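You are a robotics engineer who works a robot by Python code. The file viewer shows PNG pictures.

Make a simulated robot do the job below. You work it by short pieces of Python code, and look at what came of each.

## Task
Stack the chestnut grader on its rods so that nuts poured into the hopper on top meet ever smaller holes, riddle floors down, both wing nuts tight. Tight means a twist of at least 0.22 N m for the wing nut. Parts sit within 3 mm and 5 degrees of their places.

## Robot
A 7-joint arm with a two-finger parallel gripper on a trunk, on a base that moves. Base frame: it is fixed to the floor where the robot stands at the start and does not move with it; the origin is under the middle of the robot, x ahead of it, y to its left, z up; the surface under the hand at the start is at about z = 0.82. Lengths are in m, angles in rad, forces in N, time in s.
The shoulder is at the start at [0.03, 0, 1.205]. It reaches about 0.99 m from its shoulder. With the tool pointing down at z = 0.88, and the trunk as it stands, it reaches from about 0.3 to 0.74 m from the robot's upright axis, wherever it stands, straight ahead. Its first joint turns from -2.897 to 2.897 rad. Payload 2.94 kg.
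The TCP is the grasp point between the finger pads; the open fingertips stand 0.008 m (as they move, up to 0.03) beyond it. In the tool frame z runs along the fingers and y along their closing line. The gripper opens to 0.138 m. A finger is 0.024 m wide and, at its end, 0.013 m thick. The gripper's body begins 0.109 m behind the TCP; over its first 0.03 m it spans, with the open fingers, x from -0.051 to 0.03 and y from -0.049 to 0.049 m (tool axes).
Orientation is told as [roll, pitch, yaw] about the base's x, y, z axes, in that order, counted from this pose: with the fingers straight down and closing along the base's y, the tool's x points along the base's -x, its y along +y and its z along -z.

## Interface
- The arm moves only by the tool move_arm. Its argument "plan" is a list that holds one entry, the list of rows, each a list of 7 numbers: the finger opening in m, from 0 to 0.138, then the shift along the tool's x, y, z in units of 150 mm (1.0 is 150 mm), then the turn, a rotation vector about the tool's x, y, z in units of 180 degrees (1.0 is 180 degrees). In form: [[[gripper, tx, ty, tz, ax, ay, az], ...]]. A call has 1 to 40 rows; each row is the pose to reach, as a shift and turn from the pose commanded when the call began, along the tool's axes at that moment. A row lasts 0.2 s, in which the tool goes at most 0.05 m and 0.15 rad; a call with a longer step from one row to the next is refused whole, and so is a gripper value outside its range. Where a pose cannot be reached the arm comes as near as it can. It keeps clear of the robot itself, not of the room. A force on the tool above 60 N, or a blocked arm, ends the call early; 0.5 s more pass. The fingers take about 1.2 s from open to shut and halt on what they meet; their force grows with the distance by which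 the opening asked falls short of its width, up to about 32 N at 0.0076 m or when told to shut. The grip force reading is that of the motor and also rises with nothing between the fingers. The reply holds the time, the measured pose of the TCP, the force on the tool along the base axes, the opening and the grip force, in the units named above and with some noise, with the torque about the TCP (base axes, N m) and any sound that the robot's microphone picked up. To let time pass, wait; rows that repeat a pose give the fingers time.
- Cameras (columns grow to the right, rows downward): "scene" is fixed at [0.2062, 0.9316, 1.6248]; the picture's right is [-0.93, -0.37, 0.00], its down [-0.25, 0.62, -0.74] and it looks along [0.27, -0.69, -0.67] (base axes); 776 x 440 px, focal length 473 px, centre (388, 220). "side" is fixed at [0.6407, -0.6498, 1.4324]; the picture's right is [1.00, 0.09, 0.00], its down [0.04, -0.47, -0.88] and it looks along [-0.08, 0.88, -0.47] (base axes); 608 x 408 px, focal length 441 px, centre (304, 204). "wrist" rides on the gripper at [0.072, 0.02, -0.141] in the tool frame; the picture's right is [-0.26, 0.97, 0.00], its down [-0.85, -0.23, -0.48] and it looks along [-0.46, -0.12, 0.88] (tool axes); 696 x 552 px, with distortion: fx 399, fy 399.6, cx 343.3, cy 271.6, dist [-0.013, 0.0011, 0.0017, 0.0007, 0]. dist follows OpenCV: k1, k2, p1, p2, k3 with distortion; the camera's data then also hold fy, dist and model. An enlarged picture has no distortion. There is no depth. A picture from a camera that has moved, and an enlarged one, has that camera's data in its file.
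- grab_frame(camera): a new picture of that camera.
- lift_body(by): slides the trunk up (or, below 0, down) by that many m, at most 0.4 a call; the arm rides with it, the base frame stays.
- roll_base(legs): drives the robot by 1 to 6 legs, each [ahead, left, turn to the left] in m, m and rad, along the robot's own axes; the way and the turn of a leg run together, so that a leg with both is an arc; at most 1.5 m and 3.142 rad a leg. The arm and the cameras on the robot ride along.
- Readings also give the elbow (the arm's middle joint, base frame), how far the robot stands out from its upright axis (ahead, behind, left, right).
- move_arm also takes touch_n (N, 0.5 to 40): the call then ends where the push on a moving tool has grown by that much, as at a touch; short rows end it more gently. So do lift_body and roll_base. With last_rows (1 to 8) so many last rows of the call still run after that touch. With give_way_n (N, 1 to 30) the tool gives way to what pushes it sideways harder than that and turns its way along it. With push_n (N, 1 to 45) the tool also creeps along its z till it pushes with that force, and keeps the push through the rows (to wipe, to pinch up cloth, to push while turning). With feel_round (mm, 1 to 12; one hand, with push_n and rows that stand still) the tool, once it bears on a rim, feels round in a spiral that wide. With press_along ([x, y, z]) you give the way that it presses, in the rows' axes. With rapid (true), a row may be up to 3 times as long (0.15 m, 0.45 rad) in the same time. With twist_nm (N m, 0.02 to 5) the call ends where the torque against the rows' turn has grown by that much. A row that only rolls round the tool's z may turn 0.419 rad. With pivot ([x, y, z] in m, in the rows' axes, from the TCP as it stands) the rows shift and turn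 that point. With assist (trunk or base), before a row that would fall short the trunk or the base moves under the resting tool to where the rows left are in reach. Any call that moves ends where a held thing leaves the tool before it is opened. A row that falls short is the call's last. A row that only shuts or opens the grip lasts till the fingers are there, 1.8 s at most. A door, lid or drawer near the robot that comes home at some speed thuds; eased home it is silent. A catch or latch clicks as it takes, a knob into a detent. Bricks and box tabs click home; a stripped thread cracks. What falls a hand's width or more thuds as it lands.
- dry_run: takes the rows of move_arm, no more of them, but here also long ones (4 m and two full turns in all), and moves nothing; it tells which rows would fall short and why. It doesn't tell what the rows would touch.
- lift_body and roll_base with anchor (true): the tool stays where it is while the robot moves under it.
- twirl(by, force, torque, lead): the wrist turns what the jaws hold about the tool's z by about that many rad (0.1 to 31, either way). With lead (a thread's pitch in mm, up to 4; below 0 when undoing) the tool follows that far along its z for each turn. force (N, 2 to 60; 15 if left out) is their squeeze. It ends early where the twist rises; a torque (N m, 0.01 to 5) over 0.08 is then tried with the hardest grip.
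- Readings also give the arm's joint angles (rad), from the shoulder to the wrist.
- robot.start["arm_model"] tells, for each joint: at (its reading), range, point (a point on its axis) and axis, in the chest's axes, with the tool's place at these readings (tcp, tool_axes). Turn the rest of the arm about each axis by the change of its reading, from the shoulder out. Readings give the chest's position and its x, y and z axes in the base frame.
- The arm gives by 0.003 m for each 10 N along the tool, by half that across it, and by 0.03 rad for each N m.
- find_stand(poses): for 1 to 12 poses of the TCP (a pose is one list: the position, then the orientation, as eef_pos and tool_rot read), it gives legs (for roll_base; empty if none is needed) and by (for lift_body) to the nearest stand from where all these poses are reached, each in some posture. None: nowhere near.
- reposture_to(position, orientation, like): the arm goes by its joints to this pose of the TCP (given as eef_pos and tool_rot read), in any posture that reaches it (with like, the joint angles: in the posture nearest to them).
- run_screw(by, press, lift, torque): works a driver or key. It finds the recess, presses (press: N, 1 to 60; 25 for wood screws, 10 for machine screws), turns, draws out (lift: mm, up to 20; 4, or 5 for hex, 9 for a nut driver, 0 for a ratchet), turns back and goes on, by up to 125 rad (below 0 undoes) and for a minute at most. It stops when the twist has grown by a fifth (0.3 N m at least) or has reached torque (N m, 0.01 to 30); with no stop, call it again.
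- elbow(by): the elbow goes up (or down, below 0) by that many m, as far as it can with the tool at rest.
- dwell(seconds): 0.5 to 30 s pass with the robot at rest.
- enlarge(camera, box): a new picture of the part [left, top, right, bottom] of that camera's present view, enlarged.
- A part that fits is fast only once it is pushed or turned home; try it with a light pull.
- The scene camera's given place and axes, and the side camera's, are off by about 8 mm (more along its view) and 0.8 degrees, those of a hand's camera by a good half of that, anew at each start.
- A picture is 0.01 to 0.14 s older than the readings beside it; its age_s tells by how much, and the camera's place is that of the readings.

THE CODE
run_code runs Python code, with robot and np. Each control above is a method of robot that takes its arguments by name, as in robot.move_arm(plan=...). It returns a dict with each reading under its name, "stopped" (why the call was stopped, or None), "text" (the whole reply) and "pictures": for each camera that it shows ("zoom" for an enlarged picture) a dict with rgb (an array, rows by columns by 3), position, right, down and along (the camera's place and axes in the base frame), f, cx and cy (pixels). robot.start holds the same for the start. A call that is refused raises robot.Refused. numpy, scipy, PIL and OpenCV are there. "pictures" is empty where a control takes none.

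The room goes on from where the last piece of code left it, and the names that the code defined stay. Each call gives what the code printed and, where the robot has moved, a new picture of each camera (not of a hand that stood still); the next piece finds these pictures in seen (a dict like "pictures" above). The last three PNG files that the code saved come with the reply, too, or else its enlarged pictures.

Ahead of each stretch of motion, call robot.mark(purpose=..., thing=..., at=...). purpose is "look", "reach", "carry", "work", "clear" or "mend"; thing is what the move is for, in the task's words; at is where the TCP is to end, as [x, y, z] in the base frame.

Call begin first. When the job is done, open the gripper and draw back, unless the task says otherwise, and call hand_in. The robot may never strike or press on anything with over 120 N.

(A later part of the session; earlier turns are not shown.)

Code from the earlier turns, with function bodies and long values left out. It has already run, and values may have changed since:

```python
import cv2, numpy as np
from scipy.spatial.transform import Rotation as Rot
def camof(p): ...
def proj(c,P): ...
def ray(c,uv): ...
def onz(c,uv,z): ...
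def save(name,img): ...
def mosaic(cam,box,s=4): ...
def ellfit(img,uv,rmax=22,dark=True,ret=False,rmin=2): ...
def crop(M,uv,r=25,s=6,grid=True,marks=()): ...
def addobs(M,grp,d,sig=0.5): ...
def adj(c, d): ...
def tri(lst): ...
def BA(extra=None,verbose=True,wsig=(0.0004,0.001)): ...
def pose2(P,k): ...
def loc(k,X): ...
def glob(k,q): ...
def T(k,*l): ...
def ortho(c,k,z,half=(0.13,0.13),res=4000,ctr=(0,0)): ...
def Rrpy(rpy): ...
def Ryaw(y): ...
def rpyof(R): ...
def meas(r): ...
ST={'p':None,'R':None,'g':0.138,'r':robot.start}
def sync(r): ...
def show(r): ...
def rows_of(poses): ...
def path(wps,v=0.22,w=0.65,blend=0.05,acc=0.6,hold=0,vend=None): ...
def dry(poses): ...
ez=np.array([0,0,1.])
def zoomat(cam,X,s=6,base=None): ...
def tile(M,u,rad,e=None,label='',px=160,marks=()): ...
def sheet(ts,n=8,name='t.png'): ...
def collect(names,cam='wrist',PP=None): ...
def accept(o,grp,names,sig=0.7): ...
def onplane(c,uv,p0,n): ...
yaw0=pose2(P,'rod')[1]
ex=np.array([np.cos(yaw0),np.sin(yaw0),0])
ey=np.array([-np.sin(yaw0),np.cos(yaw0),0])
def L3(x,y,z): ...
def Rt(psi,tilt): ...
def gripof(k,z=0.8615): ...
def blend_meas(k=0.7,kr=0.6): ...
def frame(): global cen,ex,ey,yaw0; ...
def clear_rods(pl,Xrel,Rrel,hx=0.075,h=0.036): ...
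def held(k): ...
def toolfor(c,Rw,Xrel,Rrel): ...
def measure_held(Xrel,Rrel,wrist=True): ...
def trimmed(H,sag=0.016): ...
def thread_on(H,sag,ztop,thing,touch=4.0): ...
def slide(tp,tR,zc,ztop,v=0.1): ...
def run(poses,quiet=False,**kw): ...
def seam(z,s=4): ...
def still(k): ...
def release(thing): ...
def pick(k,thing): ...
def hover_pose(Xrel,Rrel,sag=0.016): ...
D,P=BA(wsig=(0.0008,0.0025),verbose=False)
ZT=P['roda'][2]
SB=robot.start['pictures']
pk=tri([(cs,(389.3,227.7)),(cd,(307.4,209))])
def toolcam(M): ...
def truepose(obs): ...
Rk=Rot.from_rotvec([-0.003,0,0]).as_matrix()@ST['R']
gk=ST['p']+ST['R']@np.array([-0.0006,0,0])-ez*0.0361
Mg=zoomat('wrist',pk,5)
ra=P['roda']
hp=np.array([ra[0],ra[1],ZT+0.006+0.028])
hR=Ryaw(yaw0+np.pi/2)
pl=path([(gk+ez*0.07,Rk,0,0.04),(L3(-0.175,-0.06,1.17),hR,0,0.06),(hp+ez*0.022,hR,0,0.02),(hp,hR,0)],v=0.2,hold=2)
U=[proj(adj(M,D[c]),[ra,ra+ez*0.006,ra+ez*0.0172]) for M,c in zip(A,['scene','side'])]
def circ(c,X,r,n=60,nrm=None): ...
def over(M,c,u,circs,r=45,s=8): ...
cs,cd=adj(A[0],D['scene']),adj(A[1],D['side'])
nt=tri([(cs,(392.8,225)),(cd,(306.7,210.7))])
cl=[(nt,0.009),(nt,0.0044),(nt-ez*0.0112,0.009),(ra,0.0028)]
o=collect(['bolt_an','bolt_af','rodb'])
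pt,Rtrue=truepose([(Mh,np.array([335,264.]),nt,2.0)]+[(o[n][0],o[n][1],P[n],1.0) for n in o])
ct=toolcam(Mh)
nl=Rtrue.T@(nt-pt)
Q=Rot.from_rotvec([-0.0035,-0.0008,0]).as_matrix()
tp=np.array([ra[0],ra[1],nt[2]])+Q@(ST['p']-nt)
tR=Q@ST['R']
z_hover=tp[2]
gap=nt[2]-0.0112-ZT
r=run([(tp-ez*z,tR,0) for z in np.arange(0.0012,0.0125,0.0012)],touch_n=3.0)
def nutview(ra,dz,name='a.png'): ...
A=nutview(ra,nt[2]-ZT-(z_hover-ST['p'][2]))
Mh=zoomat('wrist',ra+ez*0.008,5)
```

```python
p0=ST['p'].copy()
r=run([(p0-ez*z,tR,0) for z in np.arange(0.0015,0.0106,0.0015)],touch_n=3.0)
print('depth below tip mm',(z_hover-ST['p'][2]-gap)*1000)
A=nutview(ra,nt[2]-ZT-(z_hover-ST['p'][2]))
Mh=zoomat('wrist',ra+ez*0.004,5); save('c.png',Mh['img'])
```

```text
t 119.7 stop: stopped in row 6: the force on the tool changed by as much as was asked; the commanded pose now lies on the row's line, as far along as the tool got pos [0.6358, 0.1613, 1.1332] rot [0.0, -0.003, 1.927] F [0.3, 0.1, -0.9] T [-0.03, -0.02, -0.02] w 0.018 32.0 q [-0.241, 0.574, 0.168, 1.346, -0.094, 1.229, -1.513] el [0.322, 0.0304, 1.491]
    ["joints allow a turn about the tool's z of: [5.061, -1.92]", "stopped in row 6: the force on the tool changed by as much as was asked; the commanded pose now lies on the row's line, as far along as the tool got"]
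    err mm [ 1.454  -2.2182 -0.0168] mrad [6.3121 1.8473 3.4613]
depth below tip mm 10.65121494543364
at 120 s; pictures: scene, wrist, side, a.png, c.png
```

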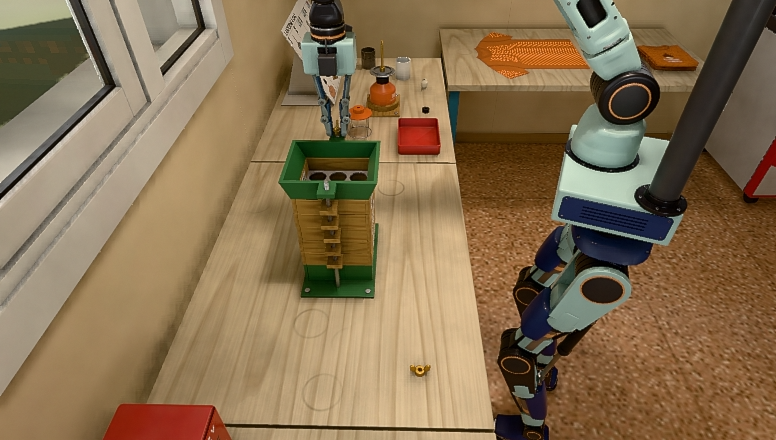

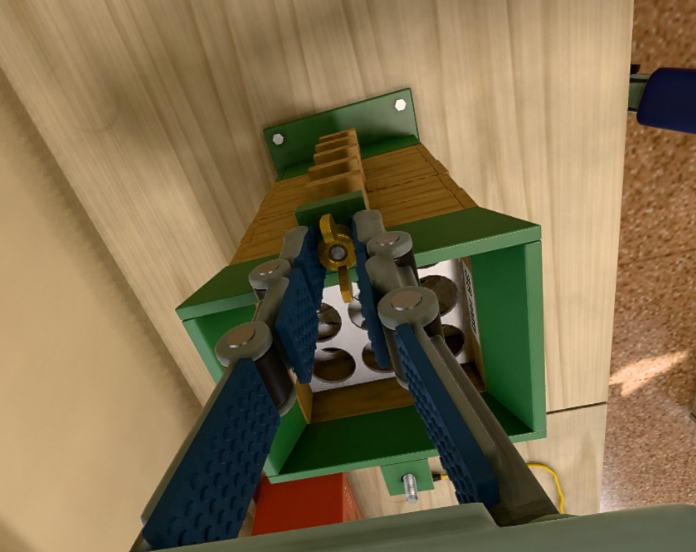

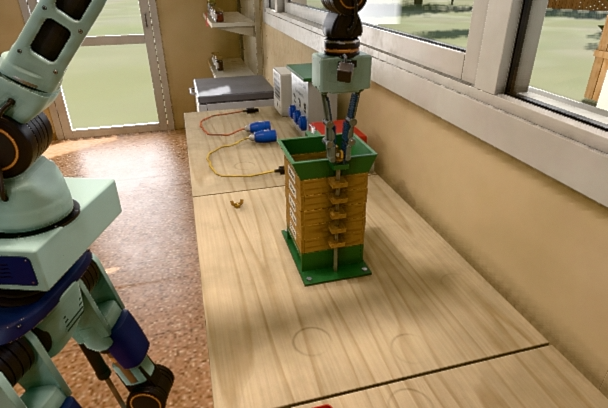

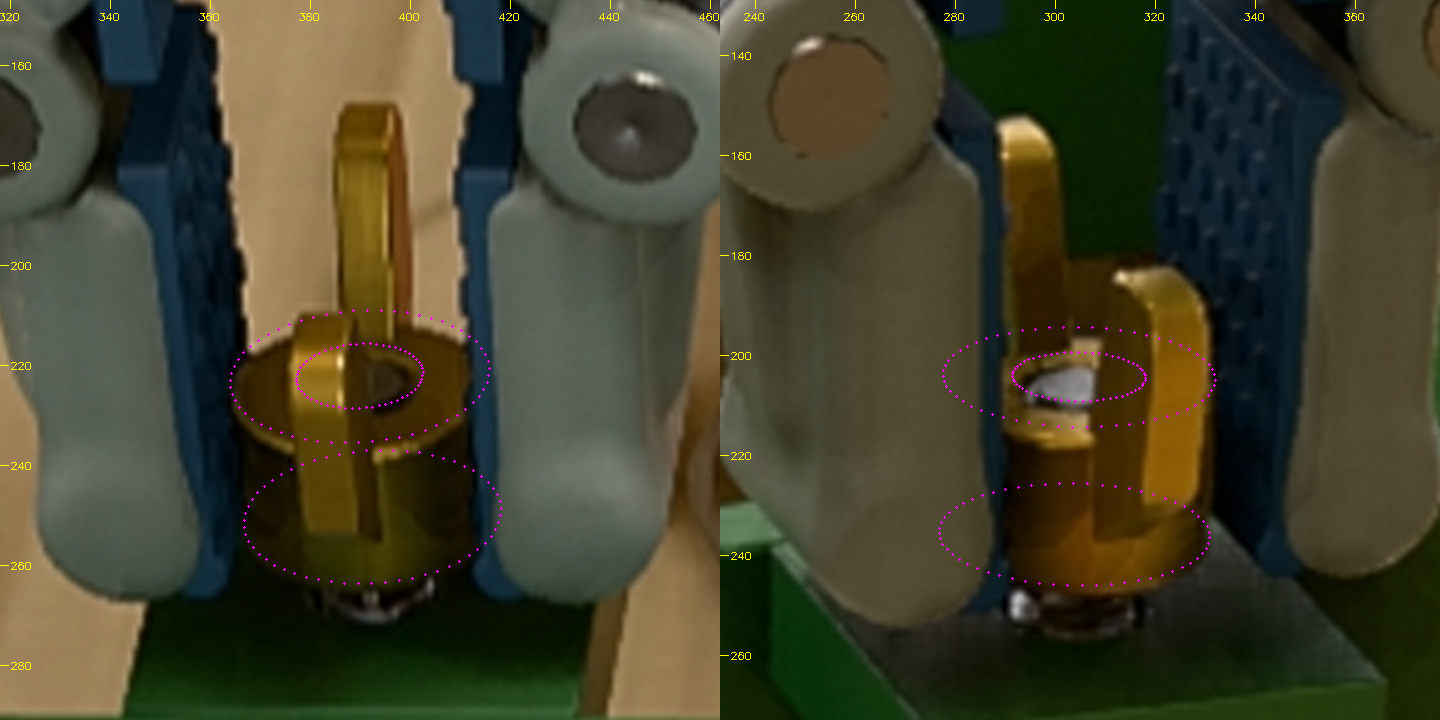

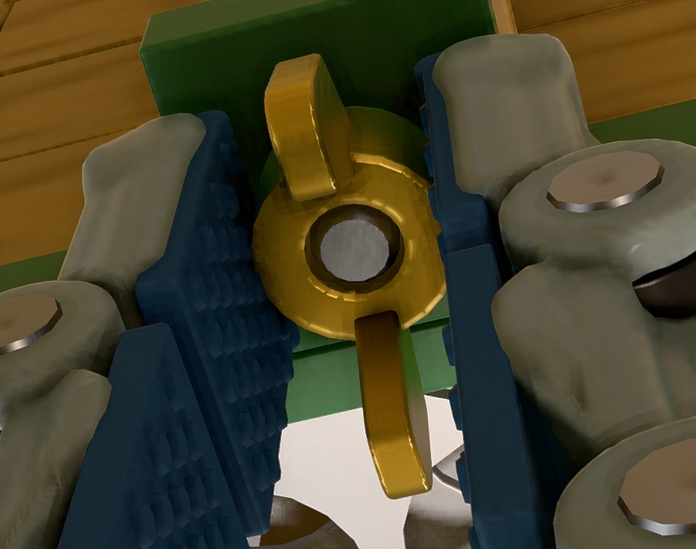

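```python
def rollrows(th0,th1,g,step=0.40,ease=True):
    d=th1-th0; n=int(np.ceil(abs(d)/step))+(1 if ease else 0)
    w=np.ones(n)
    if ease and n>2: w[0]=w[-1]=0.5
    return [[g,0,0,0,0,0,float(t/np.pi)] for t in th0+np.cumsum(w)/w.sum()*d]
def raw(rows,quiet=False,**kw):
    r=robot.move_arm(plan=[rows],**kw); ST['r']=r; ST['g']=rows[-1][0]
    if not quiet: show(r)
    return r
robot.mark(purpose='work',thing='first wing nut',at=ST['p'].tolist())
r=raw(rollrows(0,4.3,0.0,0.33)+[[0,0,0,0,0,0,4.3/np.pi]]*2,push_n=4.0,twist_nm=0.15)
A=nutview(ra,0.0)
Mh=zoomat('wrist',ra,5); save('c.png',Mh['img'])
```

```text
t 123.2 stop: None pos [0.6349, 0.162, 1.1314] rot [-0.001, 0.0, -2.381] F [0.4, -3.4, 2.6] T [-0.02, 0.01, 0.01] w 0.018 31.8 q [-0.764, 0.658, -0.665, 1.342, 0.405, 1.279, 2.464] el [0.2943, 0.1212, 1.4733]
    ['mean force: [1.0, -2.75, 4.32]', "joints allow a turn about the tool's z of: [0.873, -6.283]"]
at 123 s; pictures: scene, wrist, side, a.png, c.png
```

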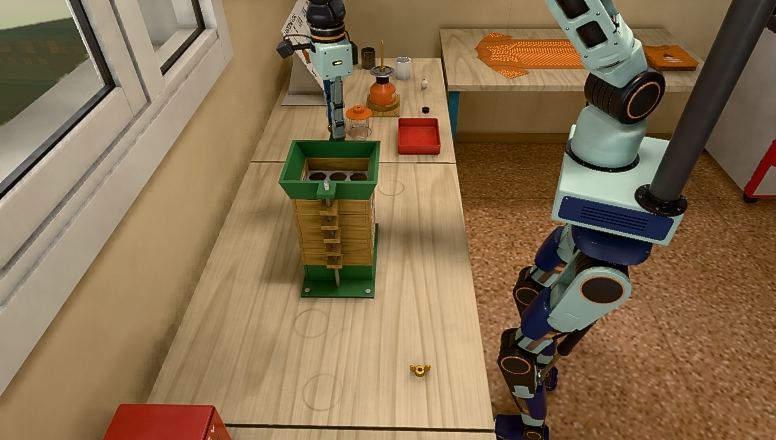

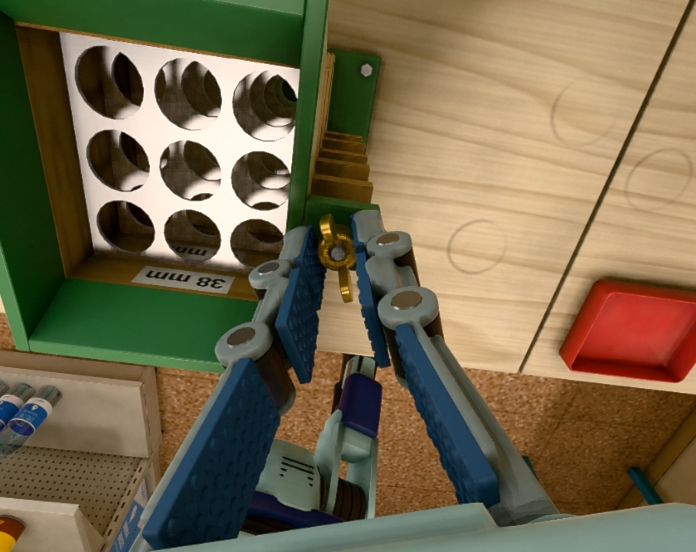

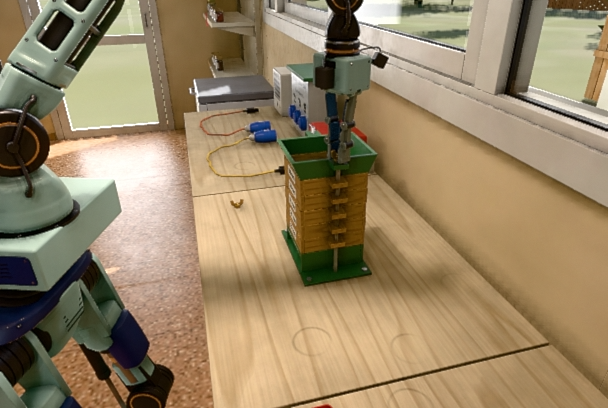

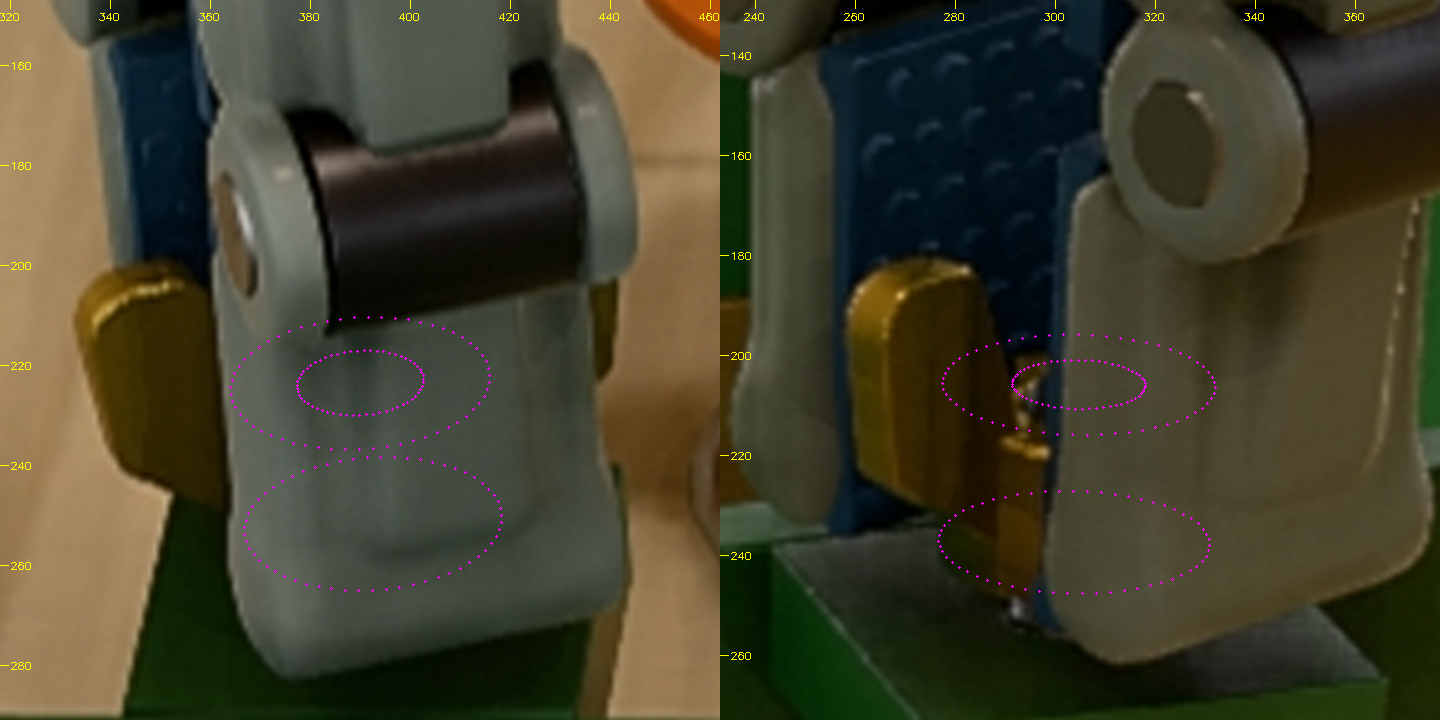

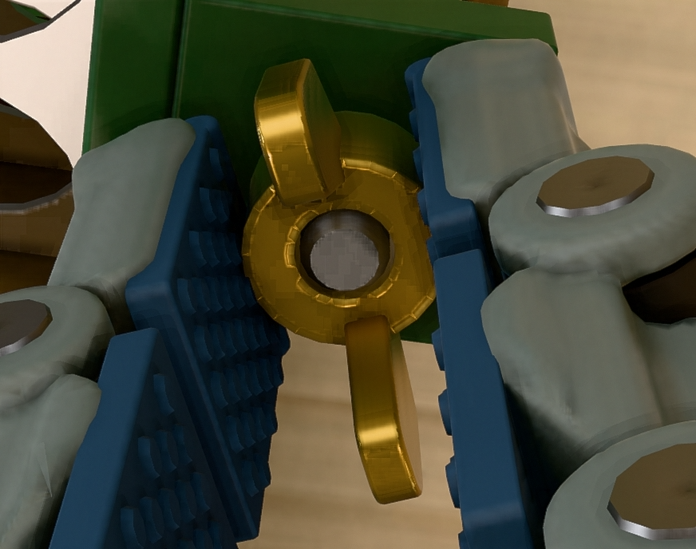

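```python
def Rz(a): return Rot.from_rotvec([0,0,a]).as_matrix()
ST['R']=ST['R']@Rz(4.3); ST['p'][2]-=0.0022
def regrip(shift,back=np.pi,gopen=0.048,quiet=True):
    t=ST['R'].T@np.asarray(shift)/0.15
    rows=[[gopen,0,0,0,0,0,0],[gopen,*map(float,t),0,0,0]]
    rr=rollrows(0,-back,gopen,0.41)
    rows+=[[g,*map(float,t),0,0,a] for g,_,_,_,_,_,a in rr]
    rows+=[[0.0,*map(float,t),0,0,float(-back/np.pi)]]
    r=raw(rows,quiet=quiet); assert not r['stopped'],r['text']
    ST['p']=ST['p']+shift; ST['R']=ST['R']@Rz(-back); return r
def stroke(th,step=0.40,tw=0.12,hold=0,quiet=False,**kw):
    rows=rollrows(0,th,0.0,step); rows+=[rows[-1]]*hold
    r=raw(rows,quiet=quiet,twist_nm=tw,**kw)
    if r['stopped']:
        Rm=meas(r)[1]; a=Rot.from_matrix(ST['R'].T@Rm).as_rotvec()[2]; a=(a+0.3)%(2*np.pi)-0.3; ST['R']=ST['R']@Rz(a); print('turned',a)
    else: ST['R']=ST['R']@Rz(th)
    return r
r=regrip(np.array([0.0001,-0.0003,0.0022]),quiet=False)
r=stroke(np.radians(113.6),hold=2)
A=nutview(ra,-0.0012)
Mh=zoomat('wrist',ra,5); save('c.png',Mh['img'])
```

```text
t 127.4 stop: None pos [0.6348, 0.1622, 1.1317] rot [-0.007, -0.002, 0.768] F [1.4, -1.2, -0.4] T [0.01, 0.0, -0.01] w 0.018 31.8 q [-0.347, 0.567, 0.009, 1.351, -0.012, 1.218, -0.408] el [0.3153, 0.0458, 1.4881]
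    ["joints allow a turn about the tool's z of: [4.014, -3.142]"]
t 129.3 stop: None pos [0.6349, 0.1618, 1.1313] rot [0.001, -0.002, -1.22] F [-0.6, -1.2, 0.2] T [0.02, -0.03, 0.04] w 0.018 31.6 q [-0.614, 0.6, -0.408, 1.346, 0.236, 1.243, 1.412] el [0.2994, 0.0885, 1.4868]
    ['mean force: [0.7, -2.32, 0.18]', "joints allow a turn about the tool's z of: [1.92, -5.061]"]
at 129 s; pictures: scene, wrist, side, a.png, c.png
```

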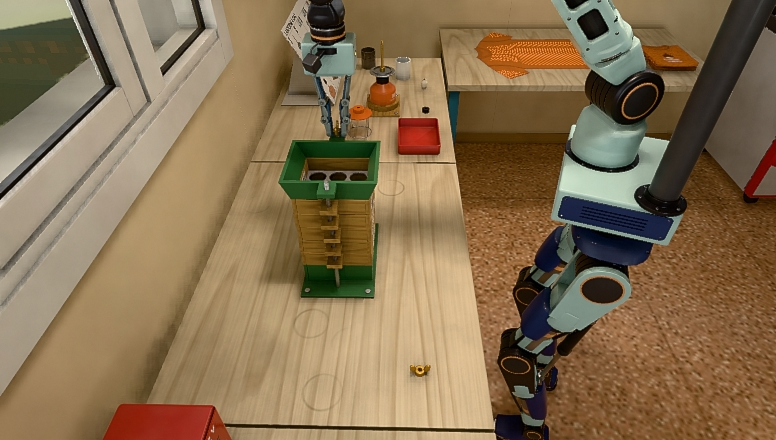

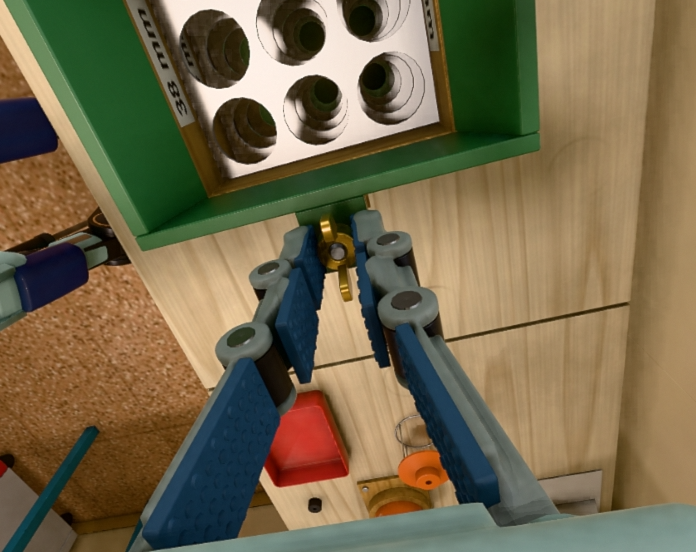

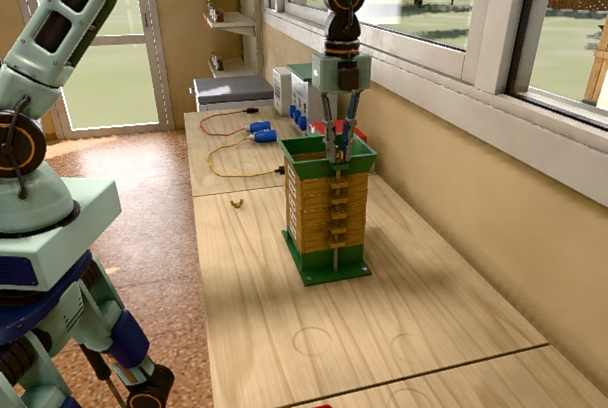

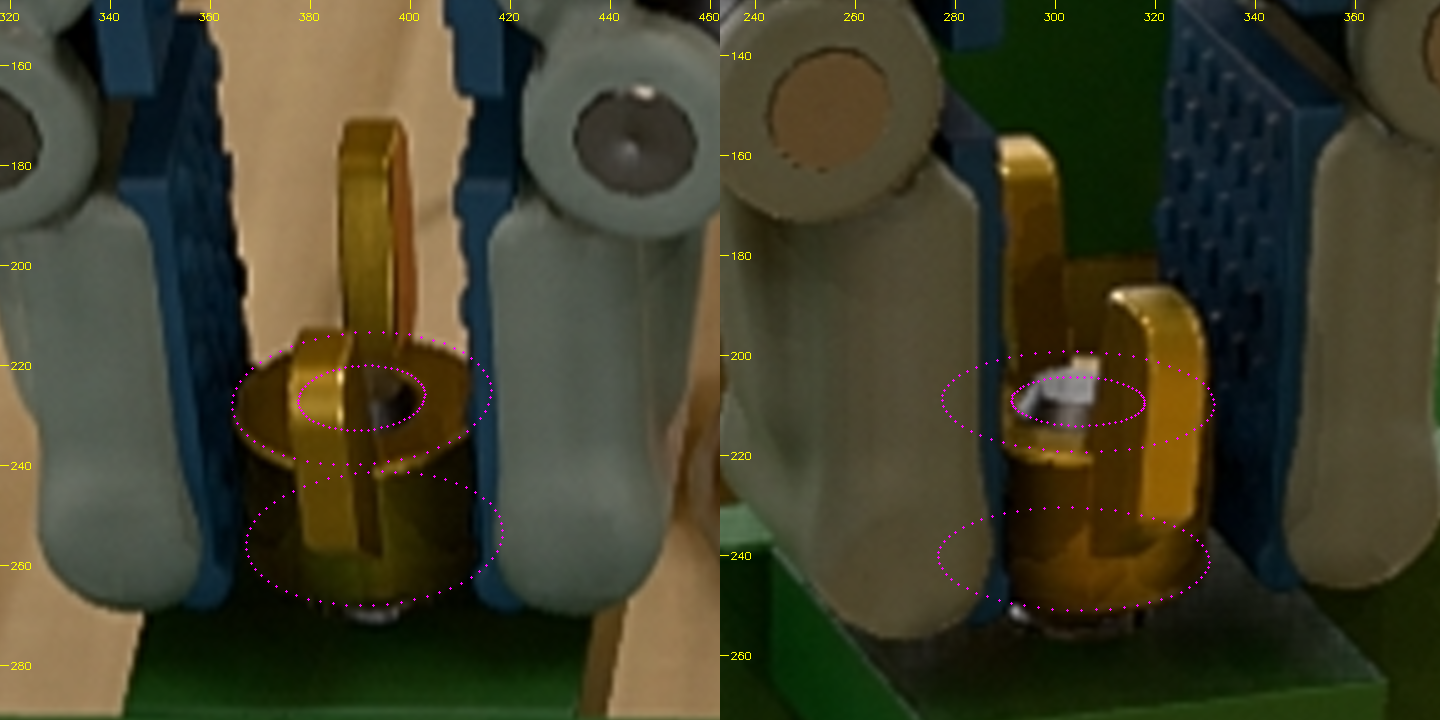

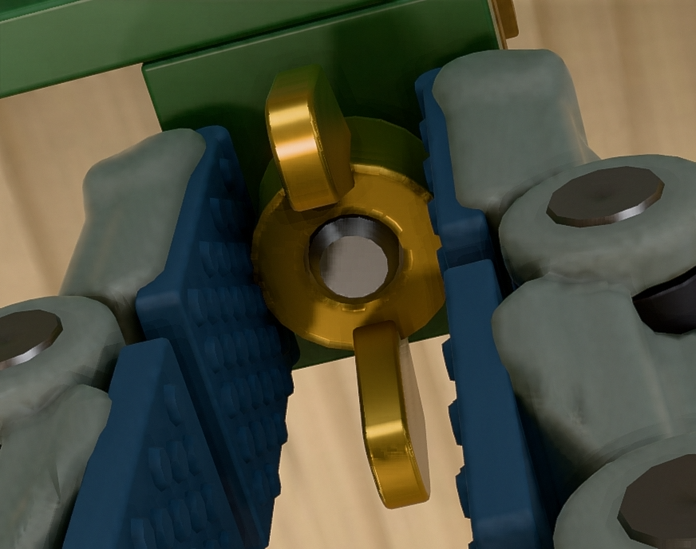

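```python
def nutz(A,ra):
    # top edge of the far wing in the side view -> height above rod tip
    M=A[1]; c=adj(M,D['side']); im=M['img'].astype(float); y=(im[...,0]-im[...,2]>45)&(im[...,0]>im[...,1]+8)
    u=proj(c,ra)[0]; sub=y[int(u[1])-75:int(u[1])+5,int(u[0])-22:int(u[0])+30]; rows=np.where(sub.sum(1)>=4)[0]
    return (rows[0]-75+int(u[1])-u[1])/(proj(c,ra+ez*0.001)[0][1]-u[1])
z0=nutz(A,ra); print('wing',z0)
for i in range(4):
    regrip(np.array([0.0001,-0.0002,0.0011]) if i==0 else np.array([0,0,-0.000625]))
    r=stroke(np.pi)
    A=nutview(ra,-0.0016-0.000625*(i+1)); print('   wing',nutz(A,ra)-z0)
    if r['stopped']: break
Mh=zoomat('wrist',ra,5); save('c.png',Mh['img'])
```

```text
wing 17.261274128039883
t 135.5 stop: None pos [0.6353, 0.1635, 1.1332] rot [0.002, 0.001, -1.216] F [-0.6, -0.1, -0.9] T [0.01, 0.0, 0.03] w 0.018 31.8 q [-0.618, 0.602, -0.419, 1.344, 0.246, 1.246, 1.401] el [0.3005, 0.0923, 1.485]
    ["joints allow a turn about the tool's z of: [1.92, -5.061]"]
   wing -0.7073896204705861
t 141.9 stop: None pos [0.6347, 0.1622, 1.1306] rot [-0.003, -0.002, -1.219] F [-0.9, -0.3, -1.9] T [0.01, -0.04, -0.01] w 0.018 31.3 q [-0.607, 0.6, -0.4, 1.342, 0.232, 1.246, 1.415] el [0.3034, 0.0864, 1.4838]
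    ["joints allow a turn about the tool's z of: [1.92, -5.061]"]
   wing -1.0610844307058827
t 148.6 stop: None pos [0.6365, 0.1617, 1.1318] rot [0.001, -0.002, -1.216] F [0.5, -0.8, 2.8] T [0.02, 0.06, 0.03] w 0.018 31.8 q [-0.616, 0.602, -0.415, 1.344, 0.243, 1.246, 1.407] el [0.3019, 0.0875, 1.4854]
    ["joints allow a turn about the tool's z of: [1.92, -5.061]"]
   wing -1.7684740511764687
t 154.5 stop: None pos [0.6371, 0.1624, 1.1317] rot [-0.004, -0.001, -1.217] F [-1.1, -0.3, 0.4] T [-0.02, 0.02, 0.01] w 0.018 31.4 q [-0.6, 0.602, -0.391, 1.342, 0.229, 1.244, 1.415] el [0.3051, 0.0899, 1.484]
    ["joints allow a turn about the tool's z of: [1.92, -5.061]"]
   wing -2.4758636716470583
at 154 s; pictures: scene, wrist, side, a.png, c.png
```

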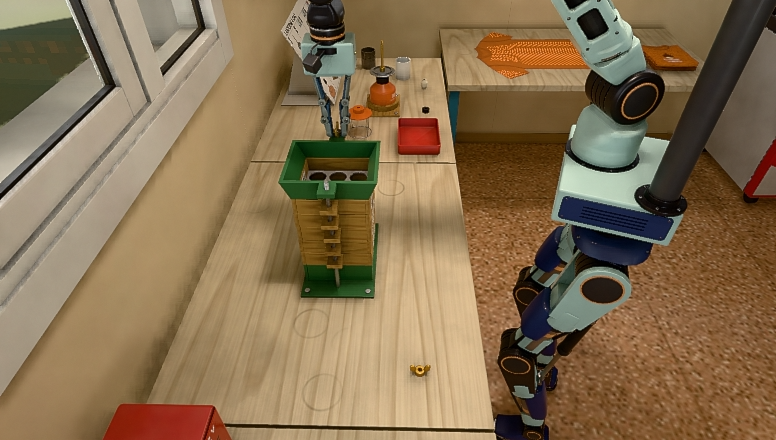

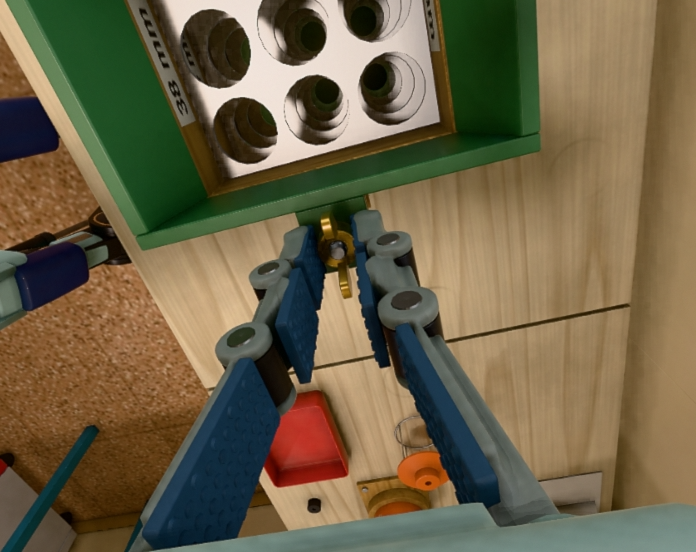

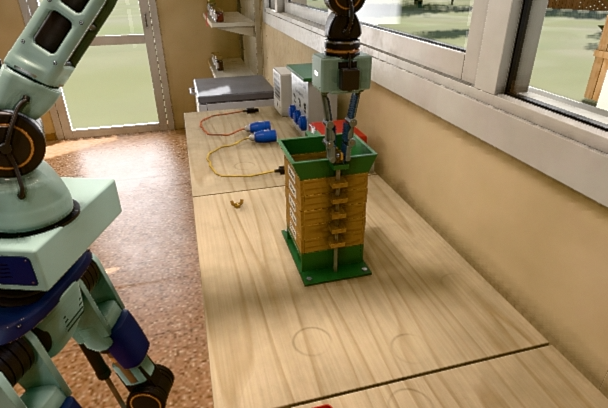

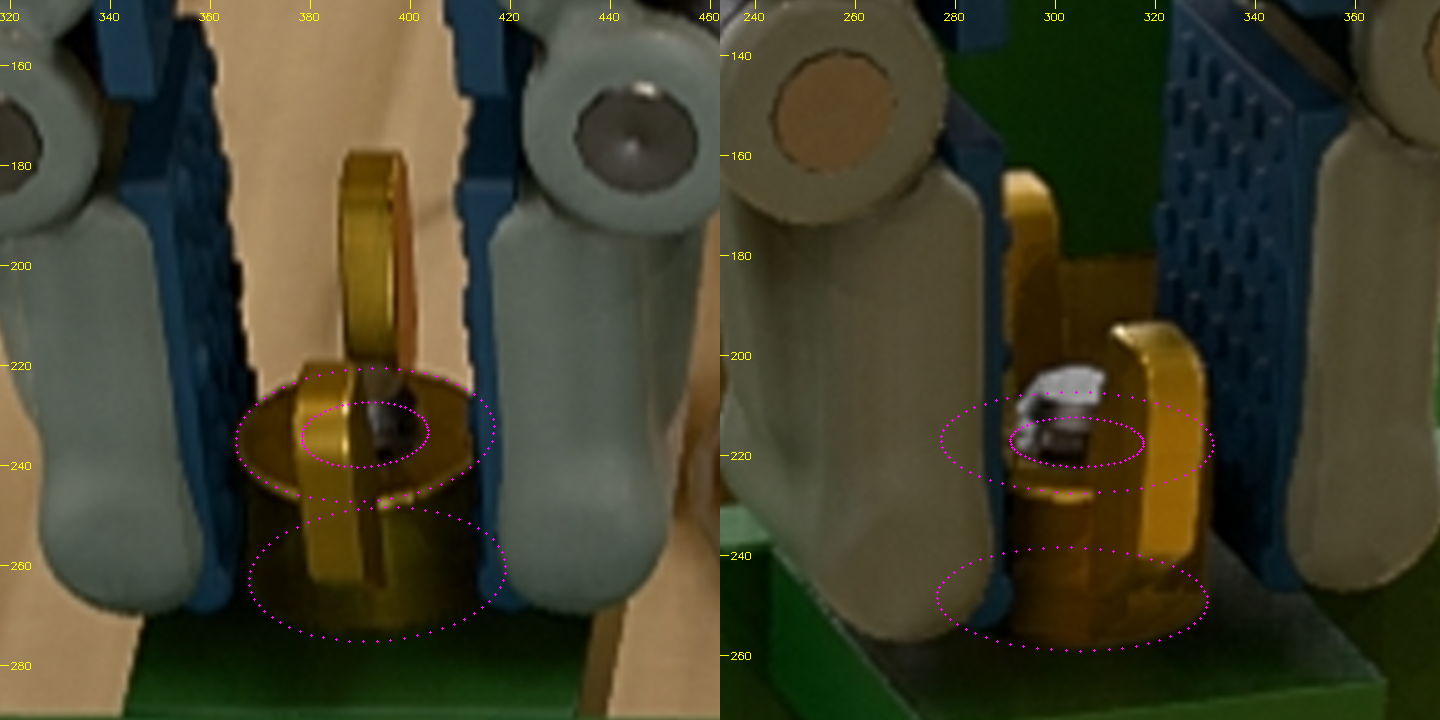

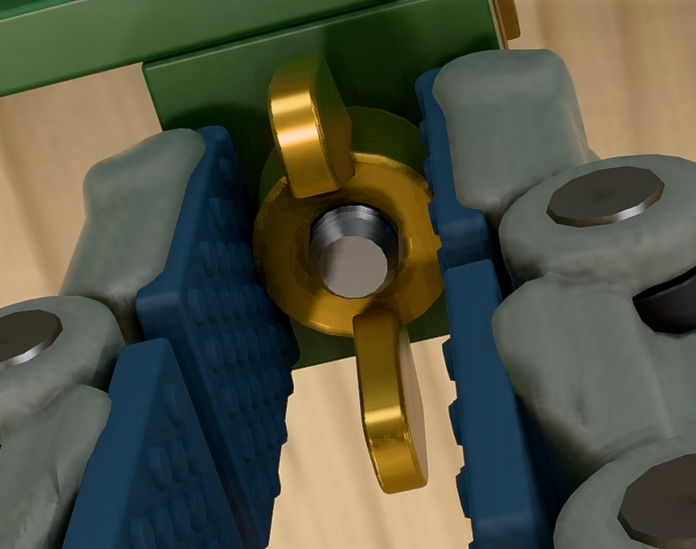

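```python
ts=[]
for X in (L3(0,-0.092,ZT-0.0168),L3(0,0.092,ZT-0.0168)):
    for cam in('scene','side'):
        M=zoomat(cam,X,6,SB[cam]); c=adj(M,D[cam]); u=proj(c,X)[0]
        mk=proj(c,np.array([X+a*0.016*ex+b*0.017*ey for a in(-1,1) for b in(-1,1)]))
        t=crop(M,u,72,5,marks=mk); ts.append(t); print(cam,mk.round(1).tolist(),(proj(c,X+ez*0.001)[0]-u).round(2))
save('a.png',np.vstack([np.hstack(ts[:2]),np.hstack(ts[2:])]))
```

```text
scene [[437.6, 198.5], [428.5, 249.1], [348.2, 198.1], [336.8, 248.6]] [-0.23 -2.47]
side [[280.0, 229.4], [248.1, 191.5], [372.1, 218.7], [337.5, 181.5]] [ 0.08 -2.78]
scene [[448.4, 189.0], [436.2, 257.2], [344.9, 188.2], [329.6, 256.3]] [-0.31 -2.63]
side [[279.0, 224.1], [256.1, 196.8], [358.1, 216.3], [333.2, 189.4]] [ 0.   -2.44]
at 154 s; pictures: a.png
```

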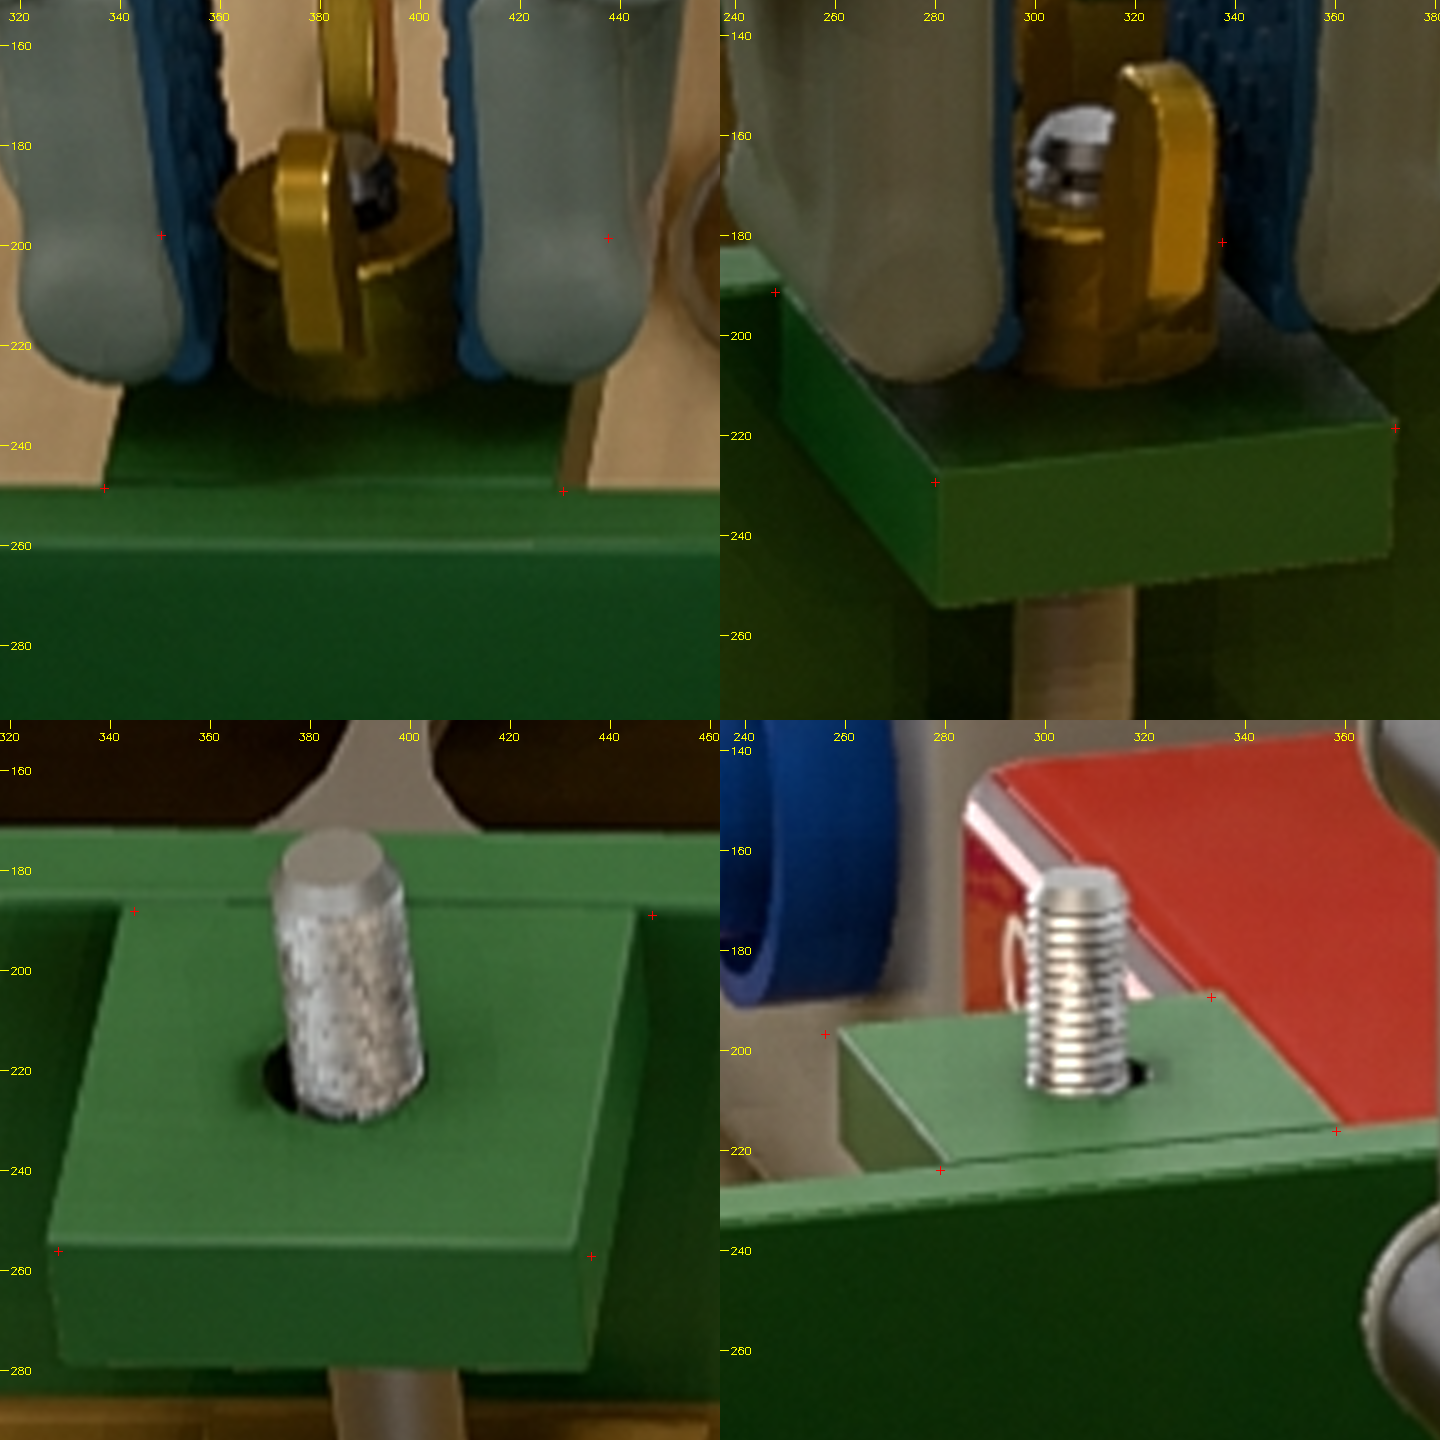

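```python
regrip(np.array([0,0,-0.0008]))
r=stroke(np.pi,0.30,0.10)
if not r['stopped']:
    regrip(np.array([0,0,-0.000625]))
    r=stroke(np.pi,0.12,0.10)
A=nutview(ra,-0.0053); print('   wing',nutz(A,ra)-z0)
Mh=zoomat('wrist',ra,5); save('c.png',Mh['img'])
```

```text
t 161.0 stop: None pos [0.6354, 0.1628, 1.1302] rot [-0.002, 0.001, -1.22] F [0.2, -0.3, 0.3] T [-0.01, 0.01, -0.02] w 0.018 31.7 q [-0.607, 0.602, -0.401, 1.346, 0.237, 1.241, 1.412] el [0.3015, 0.0908, 1.4835]
    ["joints allow a turn about the tool's z of: [1.92, -5.061]"]
t 171.7 stop: None pos [0.6354, 0.1626, 1.1298] rot [0.001, -0.001, -1.218] F [-0.5, -0.1, 0.3] T [-0.02, 0.0, 0.0] w 0.018 32.2 q [-0.618, 0.602, -0.415, 1.353, 0.244, 1.236, 1.405] el [0.2987, 0.0914, 1.4827]
    ["joints allow a turn about the tool's z of: [1.92, -5.061]"]
   wing -3.536948102352939
at 172 s; pictures: scene, wrist, side, a.png, c.png
```

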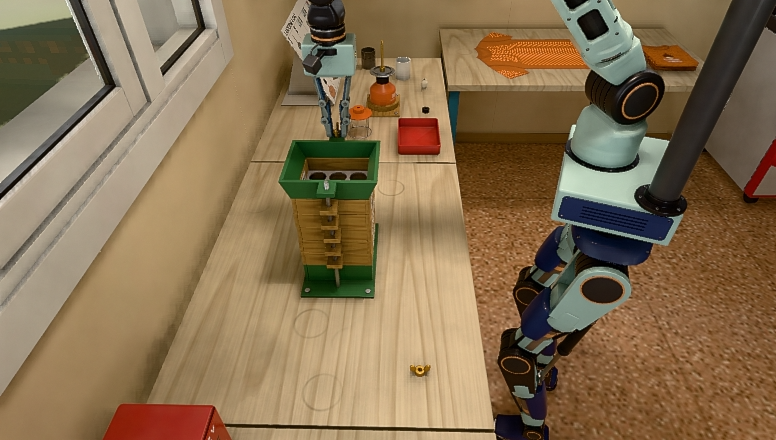

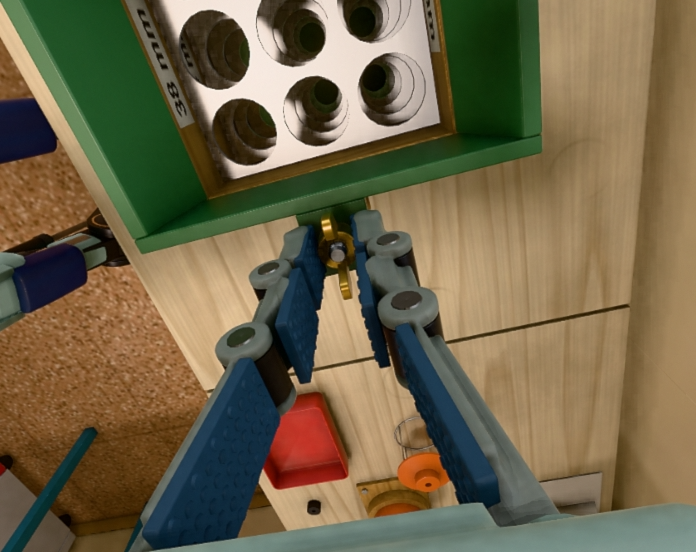

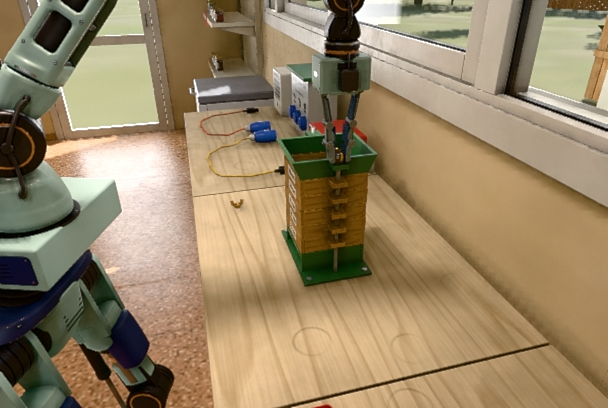

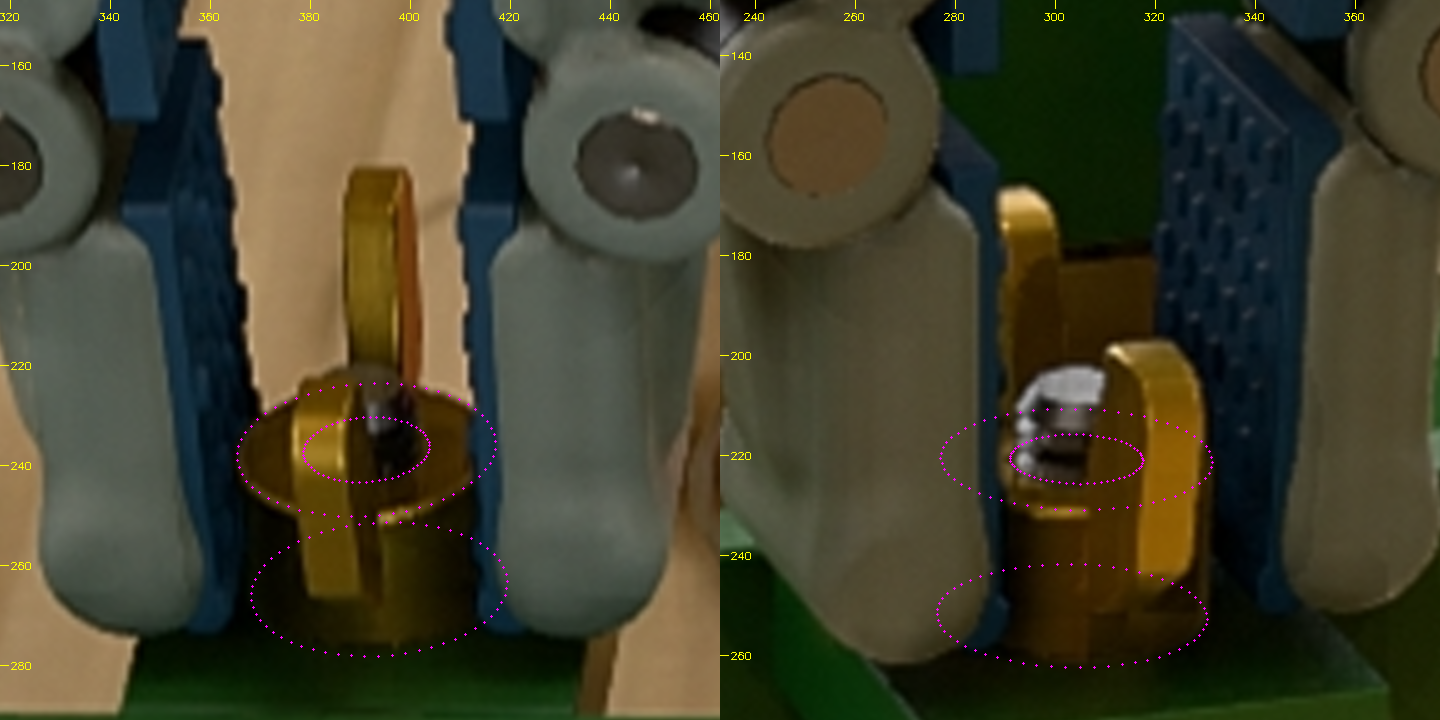

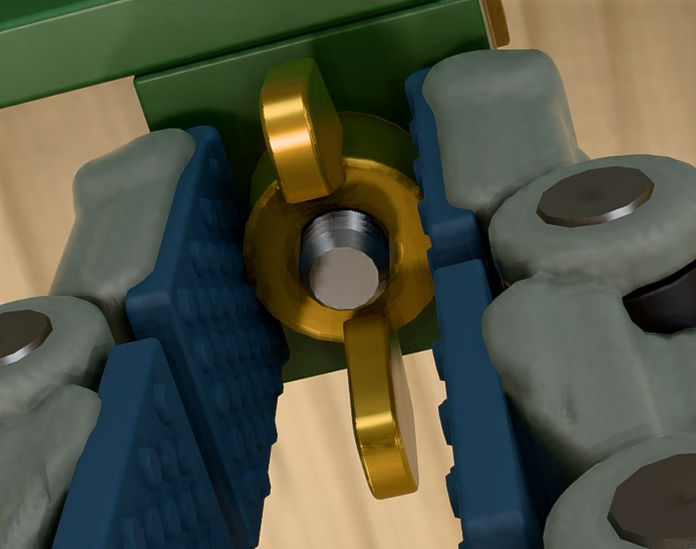

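```python
def lugs(which=(-1,1),name='a.png'):
    ts=[]
    for s in which:
        X=L3(0,0.092*s,ZT-0.0168)
        for cam in('scene','side'):
            M=zoomat(cam,X,6,SB[cam]); c=adj(M,D[cam]); u=proj(c,X)[0]
            mk=proj(c,np.array([X+a*0.016*ex+b*0.017*ey for a in(-1,1) for b in(-1,1)]))
            ts.append(crop(M,u,72,5,marks=mk))
    save(name,np.vstack([np.hstack(ts[i:i+2]) for i in range(0,len(ts),2)]))
seam(1.06,5)
lugs((1,),'b.png')
```

```text
at 172 s; pictures: a.png, b.png
```

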